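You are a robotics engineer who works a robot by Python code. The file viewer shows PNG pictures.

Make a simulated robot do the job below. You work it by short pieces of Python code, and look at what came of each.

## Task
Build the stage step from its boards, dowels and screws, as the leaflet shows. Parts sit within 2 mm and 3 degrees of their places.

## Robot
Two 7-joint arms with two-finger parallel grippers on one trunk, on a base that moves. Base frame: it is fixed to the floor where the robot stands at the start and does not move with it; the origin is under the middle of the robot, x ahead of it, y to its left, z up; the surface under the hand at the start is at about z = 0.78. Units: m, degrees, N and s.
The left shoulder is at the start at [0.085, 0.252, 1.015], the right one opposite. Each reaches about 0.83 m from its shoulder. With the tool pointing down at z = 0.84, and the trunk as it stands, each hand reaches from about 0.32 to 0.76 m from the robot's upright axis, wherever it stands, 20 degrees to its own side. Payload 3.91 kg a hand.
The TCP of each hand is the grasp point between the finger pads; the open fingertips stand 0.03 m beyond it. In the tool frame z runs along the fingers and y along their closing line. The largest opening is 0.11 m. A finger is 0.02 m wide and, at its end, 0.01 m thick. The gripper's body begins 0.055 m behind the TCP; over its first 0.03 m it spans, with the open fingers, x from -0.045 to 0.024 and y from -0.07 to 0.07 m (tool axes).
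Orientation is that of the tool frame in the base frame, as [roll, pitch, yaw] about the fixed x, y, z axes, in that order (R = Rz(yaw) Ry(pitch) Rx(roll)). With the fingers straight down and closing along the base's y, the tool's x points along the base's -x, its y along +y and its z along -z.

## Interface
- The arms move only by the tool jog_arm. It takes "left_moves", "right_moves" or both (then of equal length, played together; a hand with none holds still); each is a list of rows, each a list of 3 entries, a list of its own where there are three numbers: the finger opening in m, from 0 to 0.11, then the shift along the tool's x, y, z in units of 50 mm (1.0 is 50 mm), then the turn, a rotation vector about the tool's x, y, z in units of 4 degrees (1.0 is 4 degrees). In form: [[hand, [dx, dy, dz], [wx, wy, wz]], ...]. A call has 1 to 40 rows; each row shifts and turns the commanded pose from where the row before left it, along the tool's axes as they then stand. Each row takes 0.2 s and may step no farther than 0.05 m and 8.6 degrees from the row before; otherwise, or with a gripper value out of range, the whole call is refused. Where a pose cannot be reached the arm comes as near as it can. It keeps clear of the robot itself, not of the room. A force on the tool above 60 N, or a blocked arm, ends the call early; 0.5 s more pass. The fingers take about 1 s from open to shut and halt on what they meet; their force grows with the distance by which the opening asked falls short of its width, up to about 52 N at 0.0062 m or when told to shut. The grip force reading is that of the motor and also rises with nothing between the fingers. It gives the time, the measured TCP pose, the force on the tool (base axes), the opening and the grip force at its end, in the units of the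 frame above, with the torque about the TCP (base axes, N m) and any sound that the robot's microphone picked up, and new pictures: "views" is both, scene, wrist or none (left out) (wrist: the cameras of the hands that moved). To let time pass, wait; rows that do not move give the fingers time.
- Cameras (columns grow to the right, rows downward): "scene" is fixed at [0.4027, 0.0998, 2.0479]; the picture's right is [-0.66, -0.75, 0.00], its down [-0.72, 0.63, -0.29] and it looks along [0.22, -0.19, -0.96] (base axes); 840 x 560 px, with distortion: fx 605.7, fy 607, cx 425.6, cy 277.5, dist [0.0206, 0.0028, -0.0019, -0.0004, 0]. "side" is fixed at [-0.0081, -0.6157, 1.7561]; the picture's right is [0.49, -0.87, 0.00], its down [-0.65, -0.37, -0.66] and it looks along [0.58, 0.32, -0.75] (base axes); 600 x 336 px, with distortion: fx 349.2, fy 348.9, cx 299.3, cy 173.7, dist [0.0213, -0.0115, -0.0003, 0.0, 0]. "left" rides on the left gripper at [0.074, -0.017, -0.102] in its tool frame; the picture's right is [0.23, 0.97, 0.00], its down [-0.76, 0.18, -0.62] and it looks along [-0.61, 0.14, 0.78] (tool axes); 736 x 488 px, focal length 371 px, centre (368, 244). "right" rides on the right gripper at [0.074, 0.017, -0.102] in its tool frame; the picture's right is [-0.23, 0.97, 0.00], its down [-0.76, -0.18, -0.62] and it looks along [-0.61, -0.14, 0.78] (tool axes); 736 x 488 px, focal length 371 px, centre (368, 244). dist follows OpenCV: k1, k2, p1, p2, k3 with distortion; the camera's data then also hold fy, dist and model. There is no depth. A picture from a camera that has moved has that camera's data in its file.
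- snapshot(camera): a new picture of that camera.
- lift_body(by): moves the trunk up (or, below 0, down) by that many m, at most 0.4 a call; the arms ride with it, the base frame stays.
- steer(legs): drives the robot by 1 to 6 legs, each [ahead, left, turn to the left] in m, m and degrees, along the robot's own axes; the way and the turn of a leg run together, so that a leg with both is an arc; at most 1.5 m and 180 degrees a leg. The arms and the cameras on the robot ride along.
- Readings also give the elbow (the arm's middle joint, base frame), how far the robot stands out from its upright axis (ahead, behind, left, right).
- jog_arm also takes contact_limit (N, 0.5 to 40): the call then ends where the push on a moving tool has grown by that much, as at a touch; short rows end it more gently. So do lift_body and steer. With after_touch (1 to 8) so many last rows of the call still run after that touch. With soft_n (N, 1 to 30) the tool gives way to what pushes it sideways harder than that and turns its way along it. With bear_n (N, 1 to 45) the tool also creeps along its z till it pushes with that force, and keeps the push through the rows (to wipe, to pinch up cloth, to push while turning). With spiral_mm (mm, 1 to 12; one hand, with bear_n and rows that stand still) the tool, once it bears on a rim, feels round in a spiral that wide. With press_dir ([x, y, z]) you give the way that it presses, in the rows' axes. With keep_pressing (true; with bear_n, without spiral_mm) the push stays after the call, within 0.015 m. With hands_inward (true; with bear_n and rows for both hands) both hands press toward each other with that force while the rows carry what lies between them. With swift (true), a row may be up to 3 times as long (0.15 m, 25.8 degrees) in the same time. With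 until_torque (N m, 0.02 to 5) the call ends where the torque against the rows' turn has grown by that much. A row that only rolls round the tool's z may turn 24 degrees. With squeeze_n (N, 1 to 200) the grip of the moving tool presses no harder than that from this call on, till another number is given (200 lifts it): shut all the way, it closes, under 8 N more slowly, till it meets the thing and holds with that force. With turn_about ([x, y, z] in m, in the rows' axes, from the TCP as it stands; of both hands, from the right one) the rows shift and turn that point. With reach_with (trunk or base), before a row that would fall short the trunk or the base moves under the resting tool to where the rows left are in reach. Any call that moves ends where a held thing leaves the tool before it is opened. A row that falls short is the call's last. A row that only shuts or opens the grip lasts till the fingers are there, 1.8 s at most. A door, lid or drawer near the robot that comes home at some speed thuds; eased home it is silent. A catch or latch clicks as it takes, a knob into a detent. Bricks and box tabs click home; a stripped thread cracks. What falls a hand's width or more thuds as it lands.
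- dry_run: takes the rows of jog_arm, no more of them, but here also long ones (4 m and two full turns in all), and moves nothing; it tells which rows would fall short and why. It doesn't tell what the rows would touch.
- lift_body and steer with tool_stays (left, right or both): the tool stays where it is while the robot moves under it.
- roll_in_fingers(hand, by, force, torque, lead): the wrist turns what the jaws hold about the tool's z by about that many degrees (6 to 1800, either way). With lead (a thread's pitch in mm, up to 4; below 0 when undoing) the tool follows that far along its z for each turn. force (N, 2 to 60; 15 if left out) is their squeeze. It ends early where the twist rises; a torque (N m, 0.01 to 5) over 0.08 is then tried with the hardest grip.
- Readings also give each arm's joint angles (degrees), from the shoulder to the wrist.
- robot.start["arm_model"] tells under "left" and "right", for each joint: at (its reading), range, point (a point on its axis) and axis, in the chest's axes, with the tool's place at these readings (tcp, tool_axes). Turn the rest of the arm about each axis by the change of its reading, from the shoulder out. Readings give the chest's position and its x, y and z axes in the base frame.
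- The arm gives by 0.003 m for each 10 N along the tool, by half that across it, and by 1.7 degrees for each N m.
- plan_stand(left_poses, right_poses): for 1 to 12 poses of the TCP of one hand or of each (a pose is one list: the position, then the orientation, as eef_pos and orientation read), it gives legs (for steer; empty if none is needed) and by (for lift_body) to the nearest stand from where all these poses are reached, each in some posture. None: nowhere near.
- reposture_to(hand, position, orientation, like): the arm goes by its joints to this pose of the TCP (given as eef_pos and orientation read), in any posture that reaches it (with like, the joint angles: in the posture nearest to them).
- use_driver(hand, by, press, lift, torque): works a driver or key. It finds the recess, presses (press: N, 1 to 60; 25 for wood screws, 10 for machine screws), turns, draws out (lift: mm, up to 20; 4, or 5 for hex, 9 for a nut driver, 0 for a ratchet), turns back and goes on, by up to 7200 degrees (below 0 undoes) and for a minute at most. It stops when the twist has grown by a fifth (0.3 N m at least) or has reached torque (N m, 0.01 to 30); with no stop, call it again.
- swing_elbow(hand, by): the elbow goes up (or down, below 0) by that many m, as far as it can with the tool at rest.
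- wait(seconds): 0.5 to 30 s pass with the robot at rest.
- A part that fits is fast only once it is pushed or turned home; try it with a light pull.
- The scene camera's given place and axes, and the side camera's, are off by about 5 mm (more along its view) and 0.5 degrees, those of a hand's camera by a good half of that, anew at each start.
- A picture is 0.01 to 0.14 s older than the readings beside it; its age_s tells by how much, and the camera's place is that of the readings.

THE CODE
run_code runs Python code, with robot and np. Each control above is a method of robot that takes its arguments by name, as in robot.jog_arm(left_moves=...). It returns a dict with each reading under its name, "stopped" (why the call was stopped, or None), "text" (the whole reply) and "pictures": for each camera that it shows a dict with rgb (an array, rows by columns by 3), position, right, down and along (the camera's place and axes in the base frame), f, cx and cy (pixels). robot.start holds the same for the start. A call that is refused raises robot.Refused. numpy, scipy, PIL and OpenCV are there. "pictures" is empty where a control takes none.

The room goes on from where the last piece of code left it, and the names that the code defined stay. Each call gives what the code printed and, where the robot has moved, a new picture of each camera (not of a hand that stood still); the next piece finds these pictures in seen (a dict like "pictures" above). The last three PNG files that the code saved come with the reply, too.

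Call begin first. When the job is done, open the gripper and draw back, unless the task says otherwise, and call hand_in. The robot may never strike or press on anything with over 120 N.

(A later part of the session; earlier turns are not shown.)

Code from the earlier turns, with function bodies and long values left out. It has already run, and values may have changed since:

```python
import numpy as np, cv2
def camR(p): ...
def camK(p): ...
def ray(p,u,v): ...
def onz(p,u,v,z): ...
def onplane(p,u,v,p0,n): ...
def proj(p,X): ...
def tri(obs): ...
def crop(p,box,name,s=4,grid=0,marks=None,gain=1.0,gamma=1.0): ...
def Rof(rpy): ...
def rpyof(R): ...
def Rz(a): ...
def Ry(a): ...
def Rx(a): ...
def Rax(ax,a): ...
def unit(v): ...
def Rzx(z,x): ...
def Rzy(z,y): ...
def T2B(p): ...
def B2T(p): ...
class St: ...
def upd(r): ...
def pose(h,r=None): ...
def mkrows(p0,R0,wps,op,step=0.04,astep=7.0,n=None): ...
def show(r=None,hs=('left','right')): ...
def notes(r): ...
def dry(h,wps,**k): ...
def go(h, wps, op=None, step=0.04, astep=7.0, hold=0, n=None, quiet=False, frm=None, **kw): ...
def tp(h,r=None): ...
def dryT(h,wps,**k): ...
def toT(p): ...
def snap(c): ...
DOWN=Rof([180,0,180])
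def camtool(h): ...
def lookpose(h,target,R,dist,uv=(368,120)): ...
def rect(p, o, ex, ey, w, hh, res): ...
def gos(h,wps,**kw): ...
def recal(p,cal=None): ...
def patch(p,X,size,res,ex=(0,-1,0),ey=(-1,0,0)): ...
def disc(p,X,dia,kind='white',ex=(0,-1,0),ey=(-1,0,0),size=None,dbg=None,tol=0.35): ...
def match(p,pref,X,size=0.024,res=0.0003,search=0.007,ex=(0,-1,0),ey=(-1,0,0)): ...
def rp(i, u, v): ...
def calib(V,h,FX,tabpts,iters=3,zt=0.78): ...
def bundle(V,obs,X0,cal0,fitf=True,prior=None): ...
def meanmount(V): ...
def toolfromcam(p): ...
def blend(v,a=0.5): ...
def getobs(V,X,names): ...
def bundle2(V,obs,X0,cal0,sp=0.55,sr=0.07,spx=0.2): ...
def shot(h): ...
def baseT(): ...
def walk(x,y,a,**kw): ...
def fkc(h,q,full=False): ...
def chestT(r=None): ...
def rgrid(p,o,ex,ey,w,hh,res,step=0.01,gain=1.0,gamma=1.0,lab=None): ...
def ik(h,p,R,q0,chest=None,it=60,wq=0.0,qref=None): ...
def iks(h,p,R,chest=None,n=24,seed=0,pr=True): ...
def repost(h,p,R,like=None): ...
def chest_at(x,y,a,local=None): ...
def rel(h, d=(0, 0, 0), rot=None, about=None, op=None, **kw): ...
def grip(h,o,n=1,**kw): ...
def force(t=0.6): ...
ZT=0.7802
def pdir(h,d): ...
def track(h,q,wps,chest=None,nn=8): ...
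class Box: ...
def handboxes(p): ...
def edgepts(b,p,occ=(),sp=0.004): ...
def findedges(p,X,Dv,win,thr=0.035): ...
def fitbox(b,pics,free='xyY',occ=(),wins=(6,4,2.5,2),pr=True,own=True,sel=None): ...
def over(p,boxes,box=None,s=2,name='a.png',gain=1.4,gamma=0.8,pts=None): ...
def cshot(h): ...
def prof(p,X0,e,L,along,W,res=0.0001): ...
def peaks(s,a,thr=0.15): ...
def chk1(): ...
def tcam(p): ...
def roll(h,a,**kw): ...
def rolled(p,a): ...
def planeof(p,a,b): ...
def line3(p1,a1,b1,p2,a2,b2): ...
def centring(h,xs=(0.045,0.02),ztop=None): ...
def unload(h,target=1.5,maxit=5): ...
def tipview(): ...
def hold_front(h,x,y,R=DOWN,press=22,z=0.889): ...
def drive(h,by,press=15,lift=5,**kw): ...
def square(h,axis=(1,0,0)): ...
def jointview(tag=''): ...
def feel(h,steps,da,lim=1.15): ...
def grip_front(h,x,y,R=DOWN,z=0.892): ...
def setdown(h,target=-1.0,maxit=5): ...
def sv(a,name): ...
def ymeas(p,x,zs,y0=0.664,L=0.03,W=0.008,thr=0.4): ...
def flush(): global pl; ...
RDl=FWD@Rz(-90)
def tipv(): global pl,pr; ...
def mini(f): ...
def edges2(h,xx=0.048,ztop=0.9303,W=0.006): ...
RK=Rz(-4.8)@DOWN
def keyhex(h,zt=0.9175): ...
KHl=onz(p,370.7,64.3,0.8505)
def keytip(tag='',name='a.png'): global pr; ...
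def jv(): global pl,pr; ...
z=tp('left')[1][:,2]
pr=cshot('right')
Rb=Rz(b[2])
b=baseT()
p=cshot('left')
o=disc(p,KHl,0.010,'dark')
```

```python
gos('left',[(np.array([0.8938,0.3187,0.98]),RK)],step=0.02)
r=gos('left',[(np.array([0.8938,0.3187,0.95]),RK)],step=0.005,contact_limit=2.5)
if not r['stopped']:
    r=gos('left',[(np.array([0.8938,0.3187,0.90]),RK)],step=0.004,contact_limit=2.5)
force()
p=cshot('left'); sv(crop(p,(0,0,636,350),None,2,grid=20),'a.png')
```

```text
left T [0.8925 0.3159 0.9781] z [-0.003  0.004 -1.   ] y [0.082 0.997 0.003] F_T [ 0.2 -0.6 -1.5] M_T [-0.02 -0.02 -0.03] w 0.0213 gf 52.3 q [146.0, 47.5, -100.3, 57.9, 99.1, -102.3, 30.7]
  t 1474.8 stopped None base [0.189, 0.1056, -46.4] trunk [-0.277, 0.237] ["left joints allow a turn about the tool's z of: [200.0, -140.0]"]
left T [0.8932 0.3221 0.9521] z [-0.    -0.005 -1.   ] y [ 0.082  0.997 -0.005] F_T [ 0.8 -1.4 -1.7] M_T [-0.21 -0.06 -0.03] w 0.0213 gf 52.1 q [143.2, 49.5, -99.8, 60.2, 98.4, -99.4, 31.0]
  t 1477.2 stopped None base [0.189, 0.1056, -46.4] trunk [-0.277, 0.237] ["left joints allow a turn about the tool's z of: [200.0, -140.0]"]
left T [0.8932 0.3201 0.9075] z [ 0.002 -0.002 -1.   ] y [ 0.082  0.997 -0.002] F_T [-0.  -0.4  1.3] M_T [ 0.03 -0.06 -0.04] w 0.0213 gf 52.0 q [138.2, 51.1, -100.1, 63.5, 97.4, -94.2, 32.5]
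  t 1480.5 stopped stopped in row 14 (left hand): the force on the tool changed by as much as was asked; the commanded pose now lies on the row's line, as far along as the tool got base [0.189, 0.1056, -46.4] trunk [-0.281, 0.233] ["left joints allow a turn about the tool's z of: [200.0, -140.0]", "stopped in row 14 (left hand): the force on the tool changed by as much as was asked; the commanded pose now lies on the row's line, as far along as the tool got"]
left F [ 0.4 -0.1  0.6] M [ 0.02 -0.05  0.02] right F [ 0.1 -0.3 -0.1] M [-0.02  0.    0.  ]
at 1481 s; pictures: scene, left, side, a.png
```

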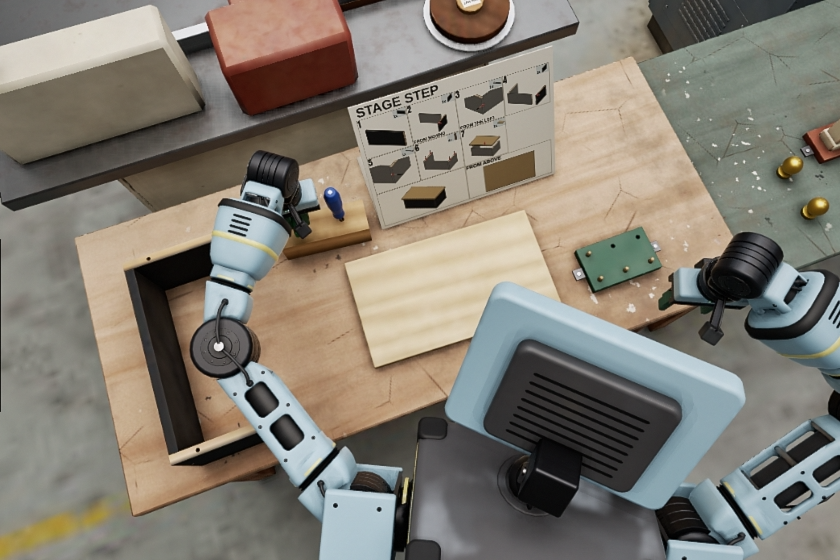

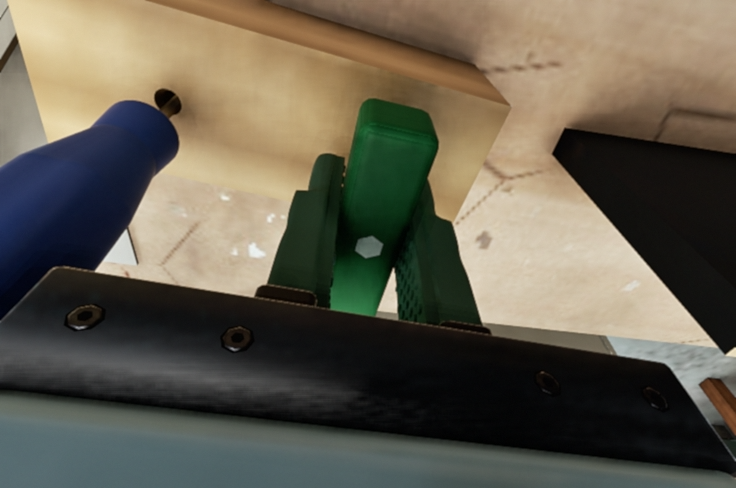

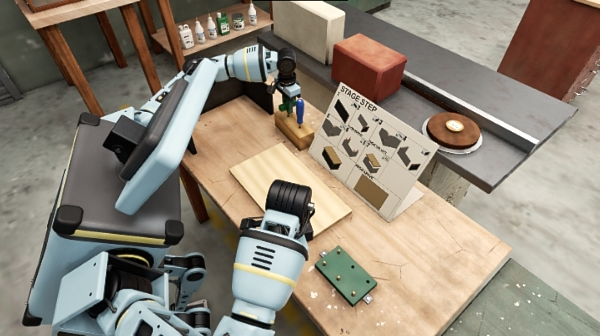

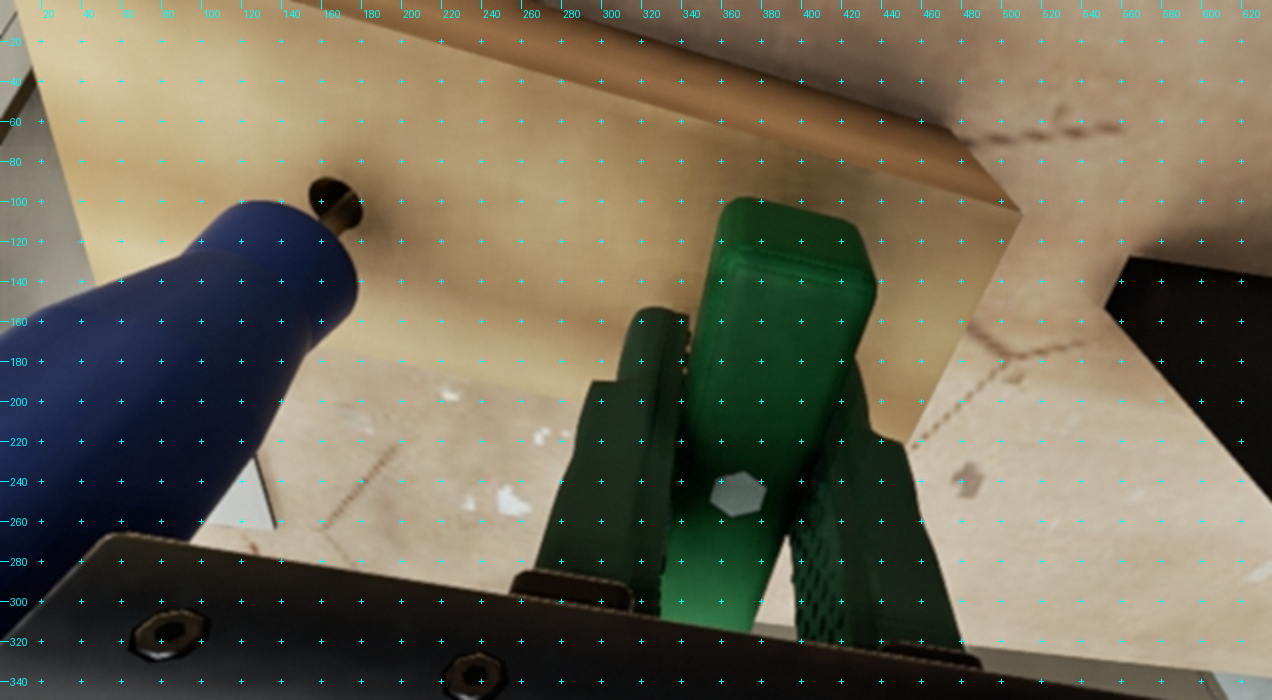

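```python
grip('left',0.027,n=3); grip('left',0.042,n=2)
rel('left',(0,0,0.14),step=0.02)
p=cshot('left'); sv(crop(p,(100,0,636,350),None,2,grid=20),'a.png')
b=baseT(); Rb=Rz(b[2])
gos('left',[(np.array([0.80,0.32,1.07]),RK),(Rb@[0.46,0.24,1.07]+[b[0],b[1],0],Rb@DOWN)],op=0.11)
walk(0.10,0.38,0)
VU=[]
for P in([0.56,0.55,1.10],[0.70,0.56,1.10],[0.82,0.56,1.10]):
    gos('left',[(np.array(P),DOWN)],quiet=True); VU.append(cshot('left'))
show()
```

```text
left T [0.8933 0.3202 0.9074] z [-0.    -0.002 -1.   ] y [ 0.087  0.996 -0.002] F_T [0.1 0.4 0.4] M_T [ 0.02  0.01 -0.01] w 0.027 gf 0.1 q [138.1, 51.1, -100.0, 63.5, 97.4, -94.2, 32.0]
  t 1482.1 stopped None base [0.189, 0.1056, -46.4] trunk [-0.281, 0.233] ['left_mean force: [-0.14, -0.02, 0.13]', 'right_mean force: [0.08, 0.32, 0.04]', "left joints allow a turn about the tool's z of: [200.0, -140.0]"]
left T [0.8933 0.3202 0.9074] z [-0.    -0.002 -1.   ] y [ 0.087  0.996 -0.002] F_T [ 0.6  0.  -0.3] M_T [-0.05  0.01 -0.02] w 0.0421 gf 0.1 q [138.1, 51.1, -100.0, 63.5, 97.4, -94.2, 32.0]
  t 1483.0 stopped None base [0.189, 0.1056, -46.4] trunk [-0.281, 0.233] ['left_mean force: [0.22, -0.17, 0.13]', 'right_mean force: [0.28, -0.12, -0.13]', "left joints allow a turn about the tool's z of: [200.0, -140.0]"]
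left T [0.8929 0.3186 1.0467] z [-0.    -0.002 -1.   ] y [ 0.087  0.996 -0.002] F_T [-0.3  0.1  0.2] M_T [0.01 0.   0.01] w 0.0421 gf 0.0 q [148.6, 42.5, -94.7, 47.7, 95.5, -110.4, 25.5]
  t 1484.9 stopped None base [0.189, 0.1056, -46.4] trunk [-0.275, 0.239] ["left joints allow a turn about the tool's z of: [190.0, -150.0]"]
left T [0.6597 0.184  1.0671] z [ 0.004  0.004 -1.   ] y [0.429 0.903 0.005] F_T [-0.5  0.1 -0.6] M_T [-0.04 -0.05  0.02] w 0.1099 gf 0.2 q [156.4, 46.3, -87.8, 101.9, 117.4, -109.2, 60.4]
  t 1487.8 stopped None base [0.189, 0.1056, -46.4] trunk [-0.275, 0.239] ["left joints allow a turn about the tool's z of: [230.0, -110.0]"]
base [ 0.1001  0.381  -0.4   ] None []
NOT RUN: left hand would fall short: row 2 (row 2: joint 6 at its end (1 is at the shoulder); short by 0.055 m and 0.0 degrees; no clear posture reaches the last pose from here; it does with the base 0.1 m ahead and 0.0 to the left and the trunk moved by 0.15; it does with the tool turned by [-11.0, -28.0, 0.0] degrees about the base axes; with reach_with the robot looks for a place from which the rows are in reach)
Traceback (most recent call last):
  File "code162", line 9, in <module>
    gos('left',[(np.array(P),DOWN)],quiet=True); VU.append(cshot('left'))
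    ~~~^^^^^^^^^^^^^^^^^^^^^^^^^^^^^^^^^^^^^^^^
  File "code6", line 5, in gos
    print('NOT RUN:',t); raise RuntimeError('reach')
                         ^^^^^^^^^^^^^^^^^^^^^^^^^^^
RuntimeError: reach
at 1493 s; pictures: scene, right, left, side, a.png
```

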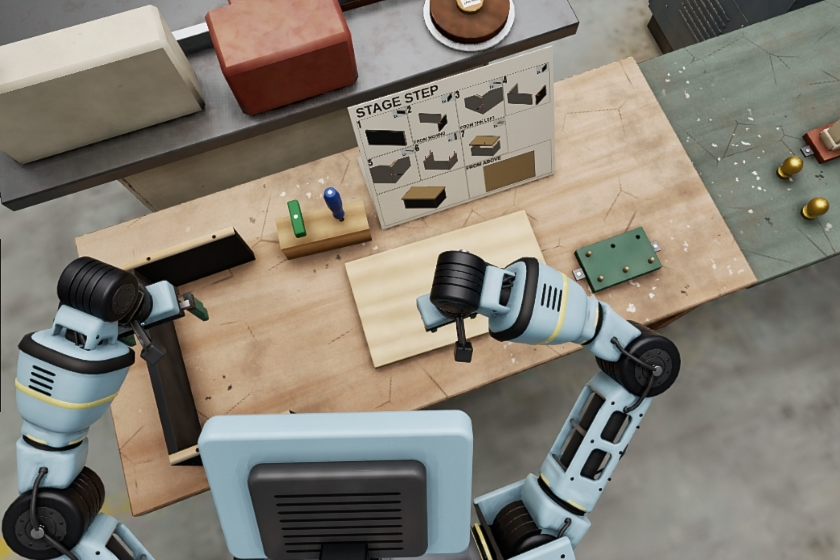

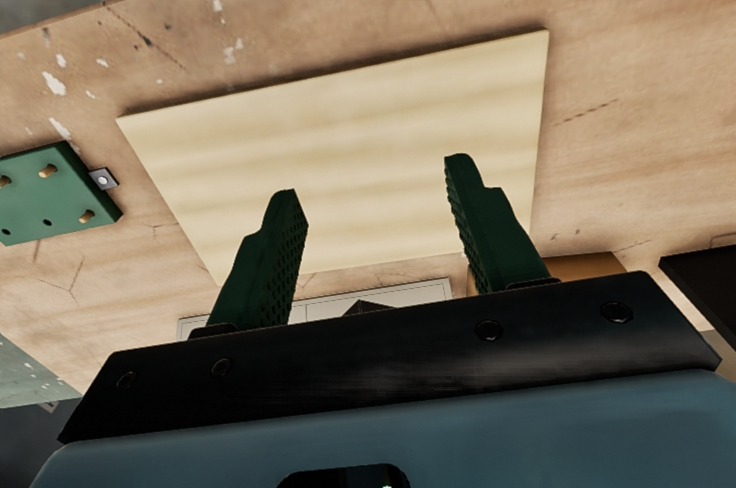

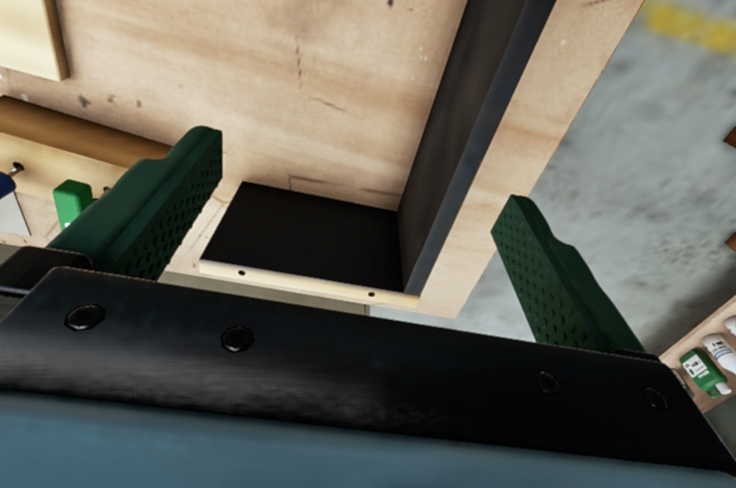

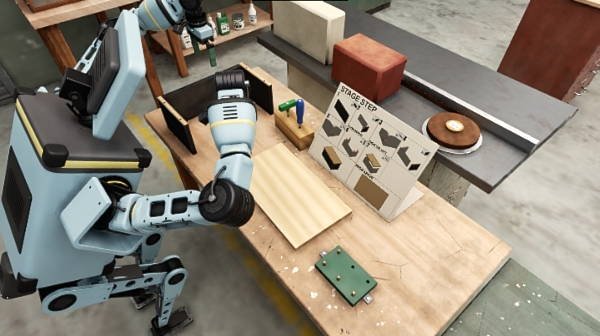

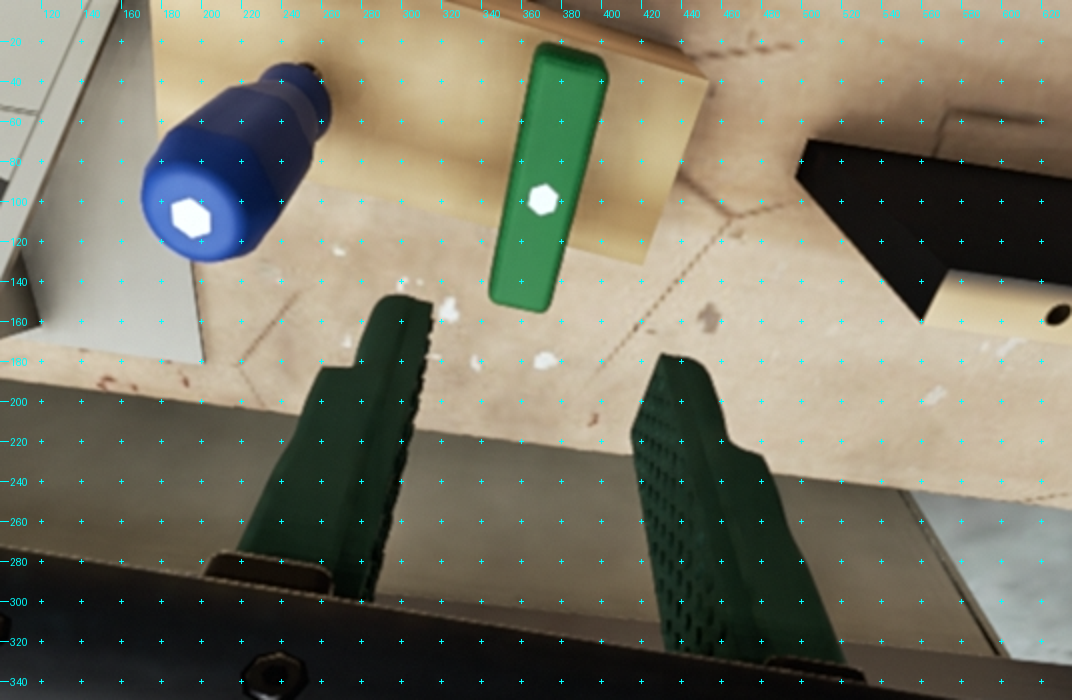

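```python
pr=cshot('right')
TP=Box([0.239,0.418,0.018],[0.68,0.056,ZT+0.009],Rz(-3))
TP=fitbox(TP,[pr],'xyYab',wins=(14,8,4,2.5))
over(pr,[TP],name='a.png')
BF=Box([0.364,0.018,0.150],[0.710,0.650,ZT+0.075],Rz(0.3))
B3=Box([0.018,0.220,0.150],[0.5195,0.548,ZT+0.075],Rz(0.3))
B2=Box([0.018,0.220,0.150],[0.9015,0.550,ZT+0.075],Rz(0.3))
BF=fitbox(BF,VU,'yY',occ=[B2,B3]); B3=fitbox(B3,VU,'xyY',occ=[BF]); B2=fitbox(B2,VU,'xyY',occ=[BF])
over(VU[0],[BF,B2,B3],name='b.png'); over(VU[1],[BF,B2,B3],name='c.png')
```

```text
Box d [0.2343 0.4173 0.018 ] c [0.6787 0.0582 0.7892] rpy [ 0.    0.   -2.72] n 231 med 0.08 inl 1.00 sd {'x': 0.02, 'y': 0.02, 'Y': 0.01, 'a': 0.03, 'b': 0.04}
Box d [0.364 0.018 0.15 ] c [0.71   0.6513 0.8552] rpy [0.   0.   0.52] n 207 med 0.27 inl 0.91 sd {'y': 0.04, 'Y': 0.03}
Box d [0.018 0.22  0.15 ] c [0.5171 0.5493 0.8552] rpy [0.   0.   0.51] n 81 med 0.08 inl 0.96 sd {'x': 0.01, 'y': 0.05, 'Y': 0.01}
Box d [0.018 0.22  0.15 ] c [0.8989 0.5519 0.8552] rpy [0.   0.   0.46] n 84 med 0.05 inl 1.00 sd {'x': 0.02, 'y': 0.02, 'Y': 0.01}
at 1493 s; pictures: a.png, b.png, c.png
```

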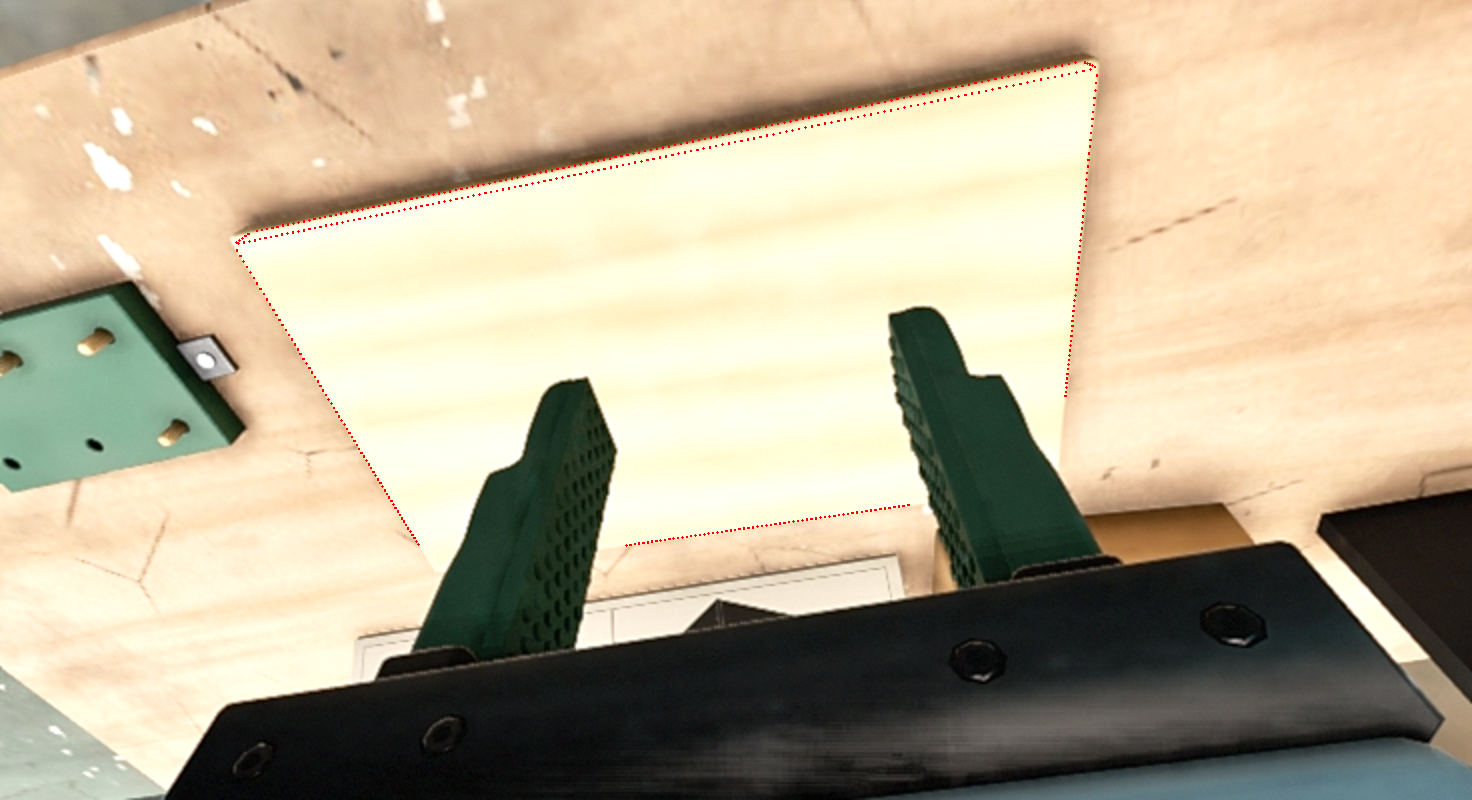

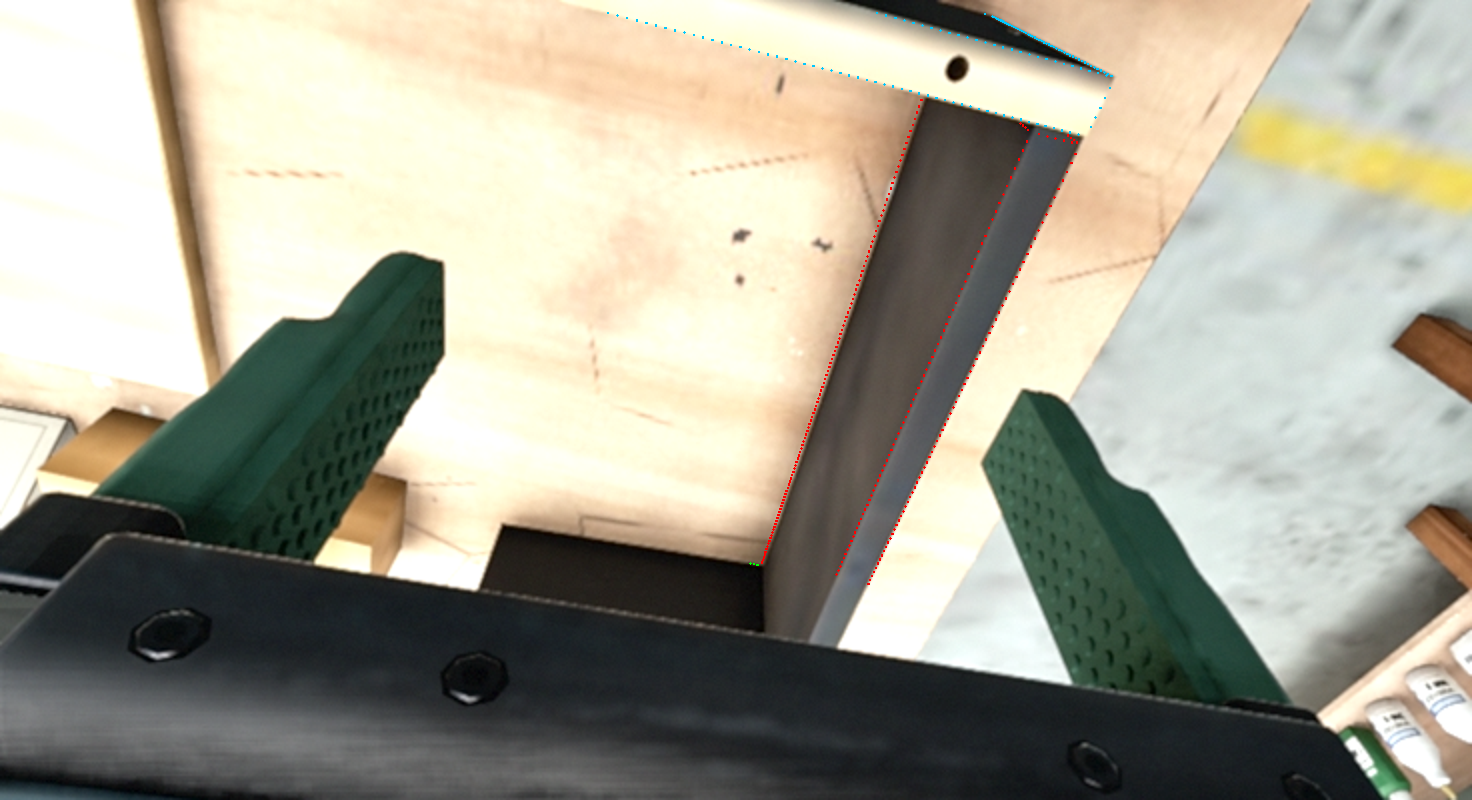

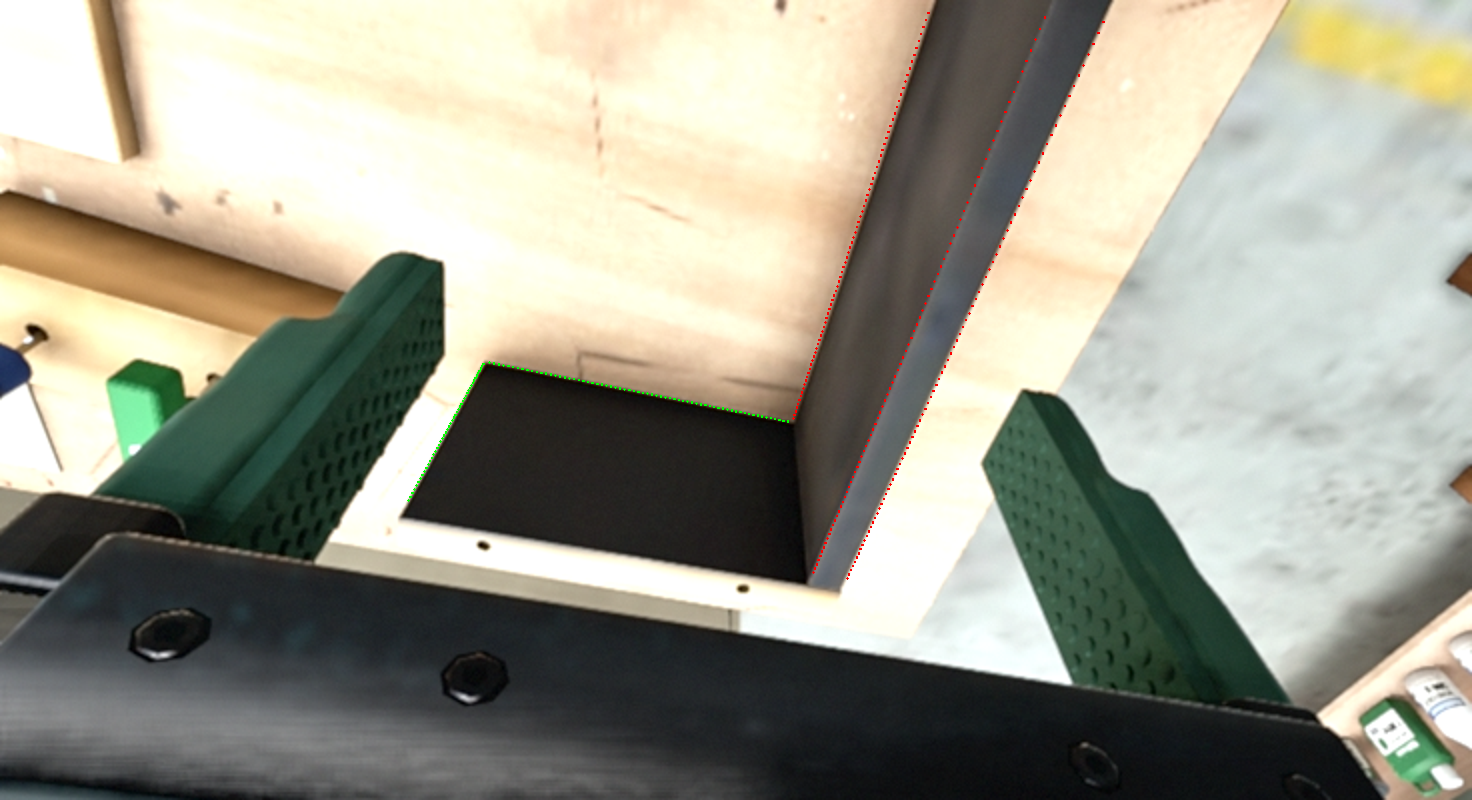

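```python
RU=Rz(0.5)@DOWN
def upath(z,R0=RU,c0=np.array([0.708,0.5503])):
    W=[]
    for th,c in((0,(0.704,0.57)),(-15,(0.70,0.58)),(-30,(0.695,0.58)),(-45,(0.68,0.578)),(-60,(0.66,0.572)),(-75,(0.63,0.565)),(-90.5,(0.605,0.56))):
        W.append((np.r_[np.array(c)+(Rz(th+0.5)@[0,0.101,0])[:2],z],Rz(th)@R0))
    return W
print(dryT('left',[(np.array([0.708,0.651,0.99]),RU),(np.array([0.708,0.651,0.889]),RU)]+upath(0.905)))
gos('left',[(np.array([0.708,0.651,0.99]),RU)],op=0.06)
r=gos('left',[(np.array([0.708,0.651,0.889]),RU)],step=0.012,contact_limit=3)
print(edges2('left',0.06))
```

```text
every row is in reach
left T [0.7106 0.6496 0.9874] z [ 0.007  0.    -1.   ] y [-0.009  1.    -0.   ] F_T [-0.7  0.1  0.8] M_T [ 0.03 -0.01  0.01] w 0.0598 gf 0.1 q [144.9, 37.5, -93.6, 74.5, 102.8, -101.9, 38.7]
  t 1494.6 stopped None base [0.23, 0.3199, -21.4] trunk [-0.273, 0.241] ["left joints allow a turn about the tool's z of: [210.0, -130.0]"]
left T [0.7045 0.6515 0.891 ] z [-0.004  0.002 -1.   ] y [-0.012  1.     0.002] F_T [ 0.   0.  -0.2] M_T [-0.02  0.02 -0.04] w 0.0598 gf 0.1 q [135.8, 41.4, -96.4, 82.2, 98.0, -92.2, 41.4]
  t 1498.9 stopped None base [0.23, 0.3199, -21.4] trunk [-0.273, 0.241] ["left joints allow a turn about the tool's z of: [210.0, -130.0]"]
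edges (1.99, -0.0103, 0.0067) [(-0.0167, 1.72), (-0.0154, 24.25), (-0.0145, 2.45), (-0.0103, 1.99), (-0.0098, 1.96), (0.0061, 1.65), (0.0067, 39.08)]
-0.0018
at 1499 s; pictures: scene, left, side, a.png
```

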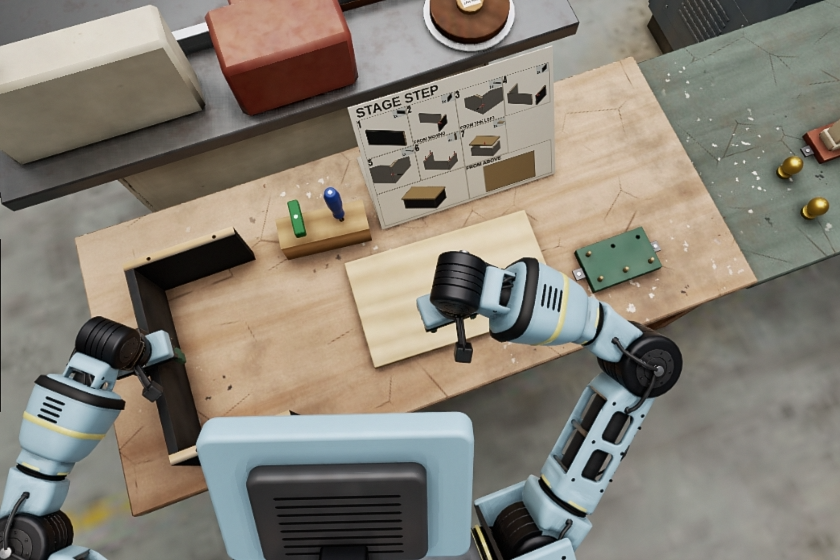

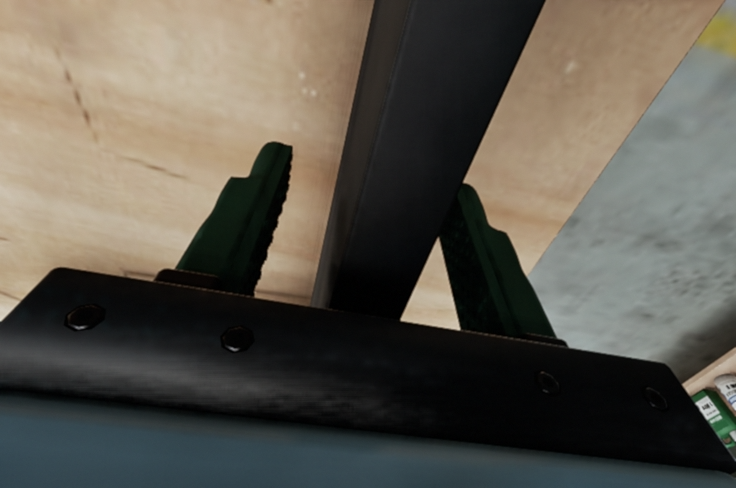

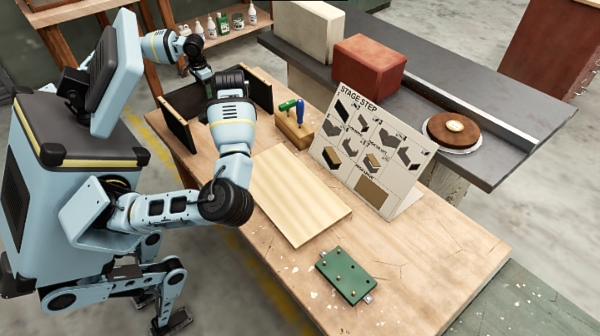

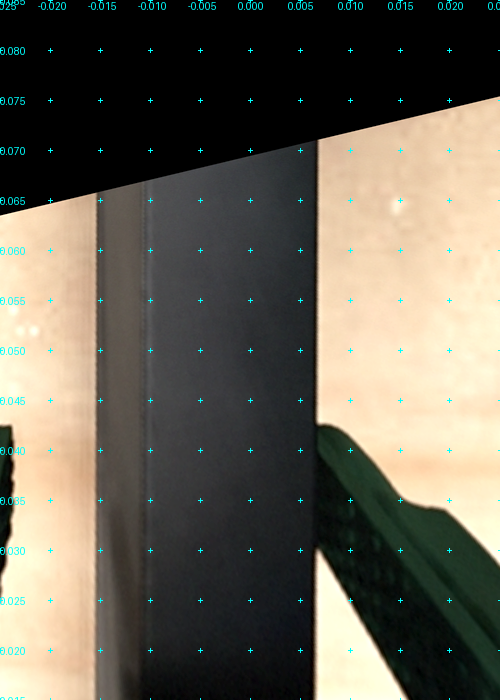

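```python
rel('left',(0.0025,-0.0016,0),quiet=True); edges2('left',0.06)
grip('left',0.023,n=2); grip('left',0.0,n=3,squeeze_n=200); force()
PU0=tp('left')
for i in range(3):
    rel('left',(0,0,0.005),step=0.0025); force()
```

```text
edges (1.59, -0.0079, 0.0093) [(-0.0161, 2.28), (-0.0156, 1.51), (-0.0147, 22.85), (-0.0134, 2.19), (-0.0079, 1.59), (-0.0073, 2.33), (0.0093, 39.7)]
left T [0.7073 0.6499 0.8919] z [-0.002 -0.004 -1.   ] y [-0.012  1.    -0.003] F_T [0.2 0.4 0.5] M_T [-0.02 -0.01  0.03] w 0.0229 gf 0.1 q [135.6, 40.9, -96.2, 81.3, 98.2, -92.2, 41.0]
  t 1500.4 stopped None base [0.23, 0.3199, -21.4] trunk [-0.278, 0.236] ['left_mean force: [-0.06, 0.32, -0.28]', 'right_mean force: [0.13, 0.23, -0.02]', "left joints allow a turn about the tool's z of: [210.0, -130.0]"]
left T [0.7072 0.6502 0.8919] z [-0.004  0.002 -1.   ] y [-0.009  1.     0.002] F_T [ 0.1  1.  -0.1] M_T [ 0.25  0.01 -0.09] w 0.0179 gf 51.5 q [135.7, 40.7, -96.3, 81.3, 98.0, -92.4, 41.0]
  t 1501.4 stopped None base [0.23, 0.3199, -21.4] trunk [-0.278, 0.236] ['left_mean force: [0.39, 0.7, 0.24]', 'right_mean force: [0.24, 0.07, 0.17]', "left joints allow a turn about the tool's z of: [210.0, -130.0]"]
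left F [-0.   1.4  0.3] M [ 0.25  0.02 -0.03] right F [ 0.2 -0.2 -0.2] M [ 0.    0.   -0.01]
left T [0.7071 0.6521 0.8933] z [-0.004  0.003 -1.   ] y [-0.009  1.     0.003] F_T [ -0.2   0.  -11.3] M_T [ 0.27 -0.11 -0.06] w 0.0179 gf 52.4 q [135.7, 40.8, -96.2, 81.4, 97.9, -92.5, 41.0]
  t 1502.9 stopped None base [0.23, 0.3199, -21.4] trunk [-0.278, 0.236] ["left joints allow a turn about the tool's z of: [210.0, -130.0]"]
left F [ -0.5   0.3 -12.2] M [ 0.35 -0.   -0.08] right F [-0.1 -0.1  0. ] M [ 0.02 -0.   -0.01]
left T [0.706  0.6514 0.8975] z [-0.005  0.021 -1.   ] y [-0.009  1.     0.021] F_T [ -0.4   0.8 -14.6] M_T [ 0.77 -0.   -0.02] w 0.0179 gf 51.7 q [136.2, 40.4, -96.3, 81.2, 97.7, -93.6, 41.4]
  t 1504.1 stopped None base [0.23, 0.3199, -21.4] trunk [-0.278, 0.236] ["left joints allow a turn about the tool's z of: [210.0, -130.0]"]
left F [  0.3   0.1 -14.4] M [ 0.79 -0.01  0.  ] right F [ 0.2 -0.3  0.1] M [ 0.    0.   -0.03]
left T [0.7066 0.6512 0.9069] z [-0.002 -0.    -1.   ] y [-0.01  1.   -0.  ] F_T [  0.3  -0.7 -15. ] M_T [0.76 0.02 0.01] w 0.0179 gf 51.9 q [136.7, 40.8, -95.3, 81.0, 98.6, -94.1, 40.8]
  t 1505.9 stopped None base [0.23, 0.3199, -21.4] trunk [-0.278, 0.236] ["left joints allow a turn about the tool's z of: [210.0, -130.0]"]
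left F [ -0.2   0.2 -14.6] M [ 0.77 -0.03 -0.04] right F [-0.1  0.1 -0.2] M [-0.01  0.02 -0.01]
at 1507 s; pictures: scene, left, side, a.png
```

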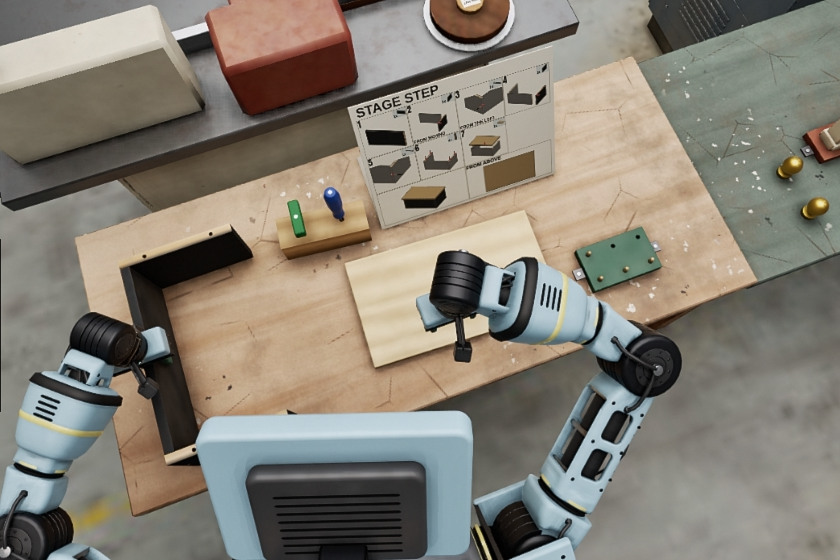

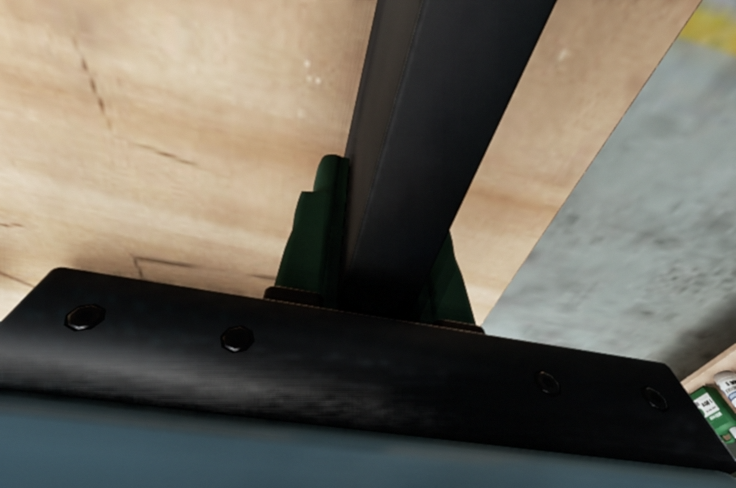

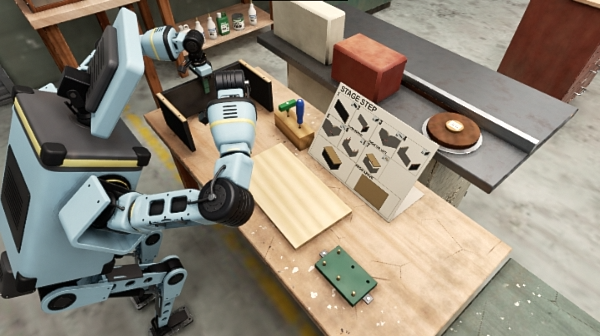

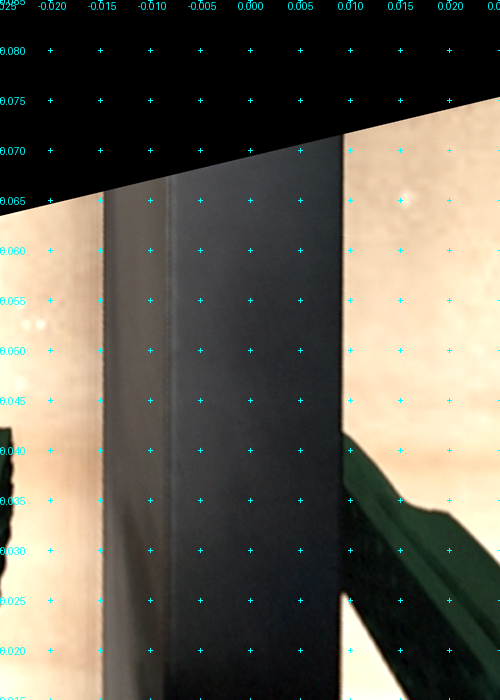

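```python
W=upath(0.908)
r=gos('left',W,step=0.012,astep=3)
force()
```

```text
left T [0.7071 0.5605 0.9077] z [-0.003 -0.011 -1.   ] y [ 1.     0.009 -0.003] F_T [ -0.3   0.3 -14.2] M_T [ 0.03 -0.8   0.01] w 0.0179 gf 51.7 q [135.1, 30.5, -91.8, 79.5, 98.5, -94.5, -40.1]
  t 1513.6 stopped None base [0.23, 0.3199, -21.4] trunk [-0.278, 0.236] ["left joints allow a turn about the tool's z of: [130.0, -210.0]"]
left F [  0.2  -0.  -14.4] M [-0.   -0.77  0.04] right F [ 0.1 -0.  -0.1] M [ 0.01 -0.02  0.  ]
at 1514 s; pictures: scene, left, side
```

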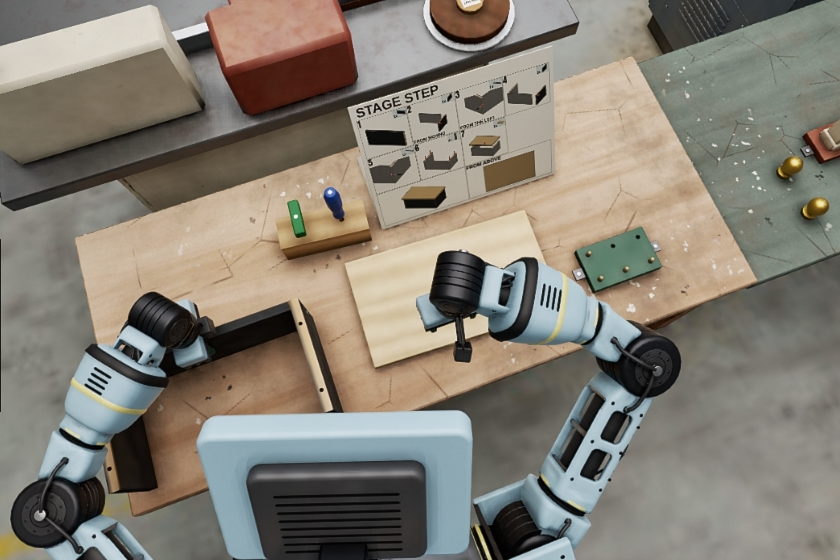

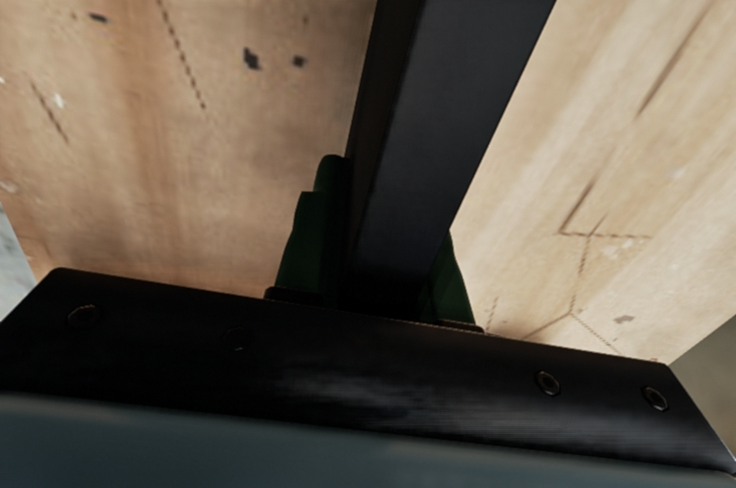

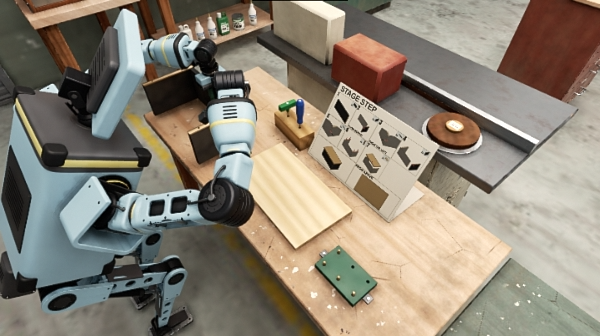

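```python
RU2=Rz(-90)@DOWN
gos('left',[(np.array([0.707,0.56,0.897]),RU2)],step=0.003,astep=0.5)
for i in range(10):
    f=force()['left'][0]
    if f[2]>-2.0: break
    rel('left',(0,0,-0.0018 if f[2]<-6 else -0.001),quiet=True)
show(hs=('left',))
if f[2]>-2.5:
    grip('left',0.023,n=4); grip('left',0.06,n=2)
    rel('left',(0,0,0.11),step=0.025)
```

```text
left T [0.7056 0.5578 0.8979] z [ 0.003  0.    -1.   ] y [1.    0.003 0.003] F_T [ -0.    0.4 -14.1] M_T [-0.02 -0.79  0.05] w 0.0179 gf 51.6 q [134.4, 30.5, -92.1, 80.6, 97.4, -93.8, -39.5]
  t 1515.8 stopped None base [0.23, 0.3199, -21.4] trunk [-0.278, 0.236] ["left joints allow a turn about the tool's z of: [130.0, -210.0]"]
left F [ -0.2  -0.  -14.2] M [-0.02 -0.8   0.01] right F [-0.2  0.5  0.3] M [-0.01  0.01  0.  ]
left F [ -0.   -0.1 -14.3] M [ 0.01 -0.81 -0.03] right F [ 0.  -0.  -0.1] M [-0.02 -0.04  0.  ]
left F [  0.1   0.1 -14.4] M [-0.02 -0.82  0.04] right F [-0.1 -0.1 -0.3] M [ 0.    0.   -0.02]
left F [ -0.1  -0.1 -14.3] M [-0.05 -0.8   0.01] right F [-0.2 -0.1  0.2] M [ 0.01 -0.01 -0.01]
left F [  0.2   0.3 -13.5] M [ 0.14 -0.79  0.03] right F [ 0.1  0.1 -0. ] M [ 0.    0.02 -0.01]
left F [-0.5  1.2 -6.9] M [ 0.16 -0.69  0.  ] right F [ 0.1 -0.2 -0.2] M [-0.02 -0.04 -0.01]
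left F [ 0.7  2.1 -1.5] M [ 0.08 -0.88 -0.01] right F [ 0.1  0.  -0.2] M [0.02 0.01 0.01]
left T [0.7071 0.5591 0.8921] z [ 0.003  0.003 -1.   ] y [1.    0.002 0.003] F_T [ 2.   1.6 -1.6] M_T [ 0.08 -0.88 -0.01] w 0.0179 gf 52.1 q [133.6, 30.4, -92.2, 80.5, 96.8, -93.5, -39.5]
  t 1523.4 stopped None base [0.23, 0.3199, -21.4] trunk [-0.278, 0.236] ['left_mean force: [1.37, 1.72, -1.51]', 'right_mean force: [0.14, -0.05, -0.17]']
left T [0.7078 0.5587 0.8916] z [ 0.005  0.    -1.   ] y [1.    0.003 0.005] F_T [-0.1 -0.3 -0.2] M_T [-0.04  0.04  0.01] w 0.0232 gf 0.1 q [133.5, 30.4, -92.0, 80.3, 96.5, -93.5, -39.7]
  t 1526.1 stopped None base [0.23, 0.3199, -21.4] trunk [-0.275, 0.239] ['left_mean force: [-0.22, -0.04, -1.74]', 'right_mean force: [-0.18, -0.08, 0.06]', "left joints allow a turn about the tool's z of: [130.0, -210.0]"]
left T [0.7103 0.5589 0.8916] z [ 0.007  0.002 -1.   ] y [1.    0.002 0.007] F_T [-0.3  0.2  0.6] M_T [ 0.03  0.   -0.01] w 0.0601 gf 0.1 q [133.4, 30.3, -91.9, 80.0, 96.5, -93.5, -39.9]
  t 1527.1 stopped None base [0.23, 0.3199, -21.4] trunk [-0.275, 0.239] ['left_mean force: [-0.11, -0.01, 0.02]', 'right_mean force: [-0.02, 0.14, -0.19]', "left joints allow a turn about the tool's z of: [130.0, -210.0]"]
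left T [0.7055 0.5587 0.9975] z [ 0.007  0.002 -1.   ] y [1.    0.003 0.007] F_T [-0.1  0.2  0.5] M_T [-0.02 -0.03  0.  ] w 0.0601 gf 0.1 q [142.7, 27.4, -88.3, 73.0, 102.1, -103.7, -42.3]
  t 1528.6 stopped None base [0.23, 0.3199, -21.4] trunk [-0.275, 0.239] ["left joints allow a turn about the tool's z of: [130.0, -220.0]"]
at 1529 s; pictures: scene, left, side
```

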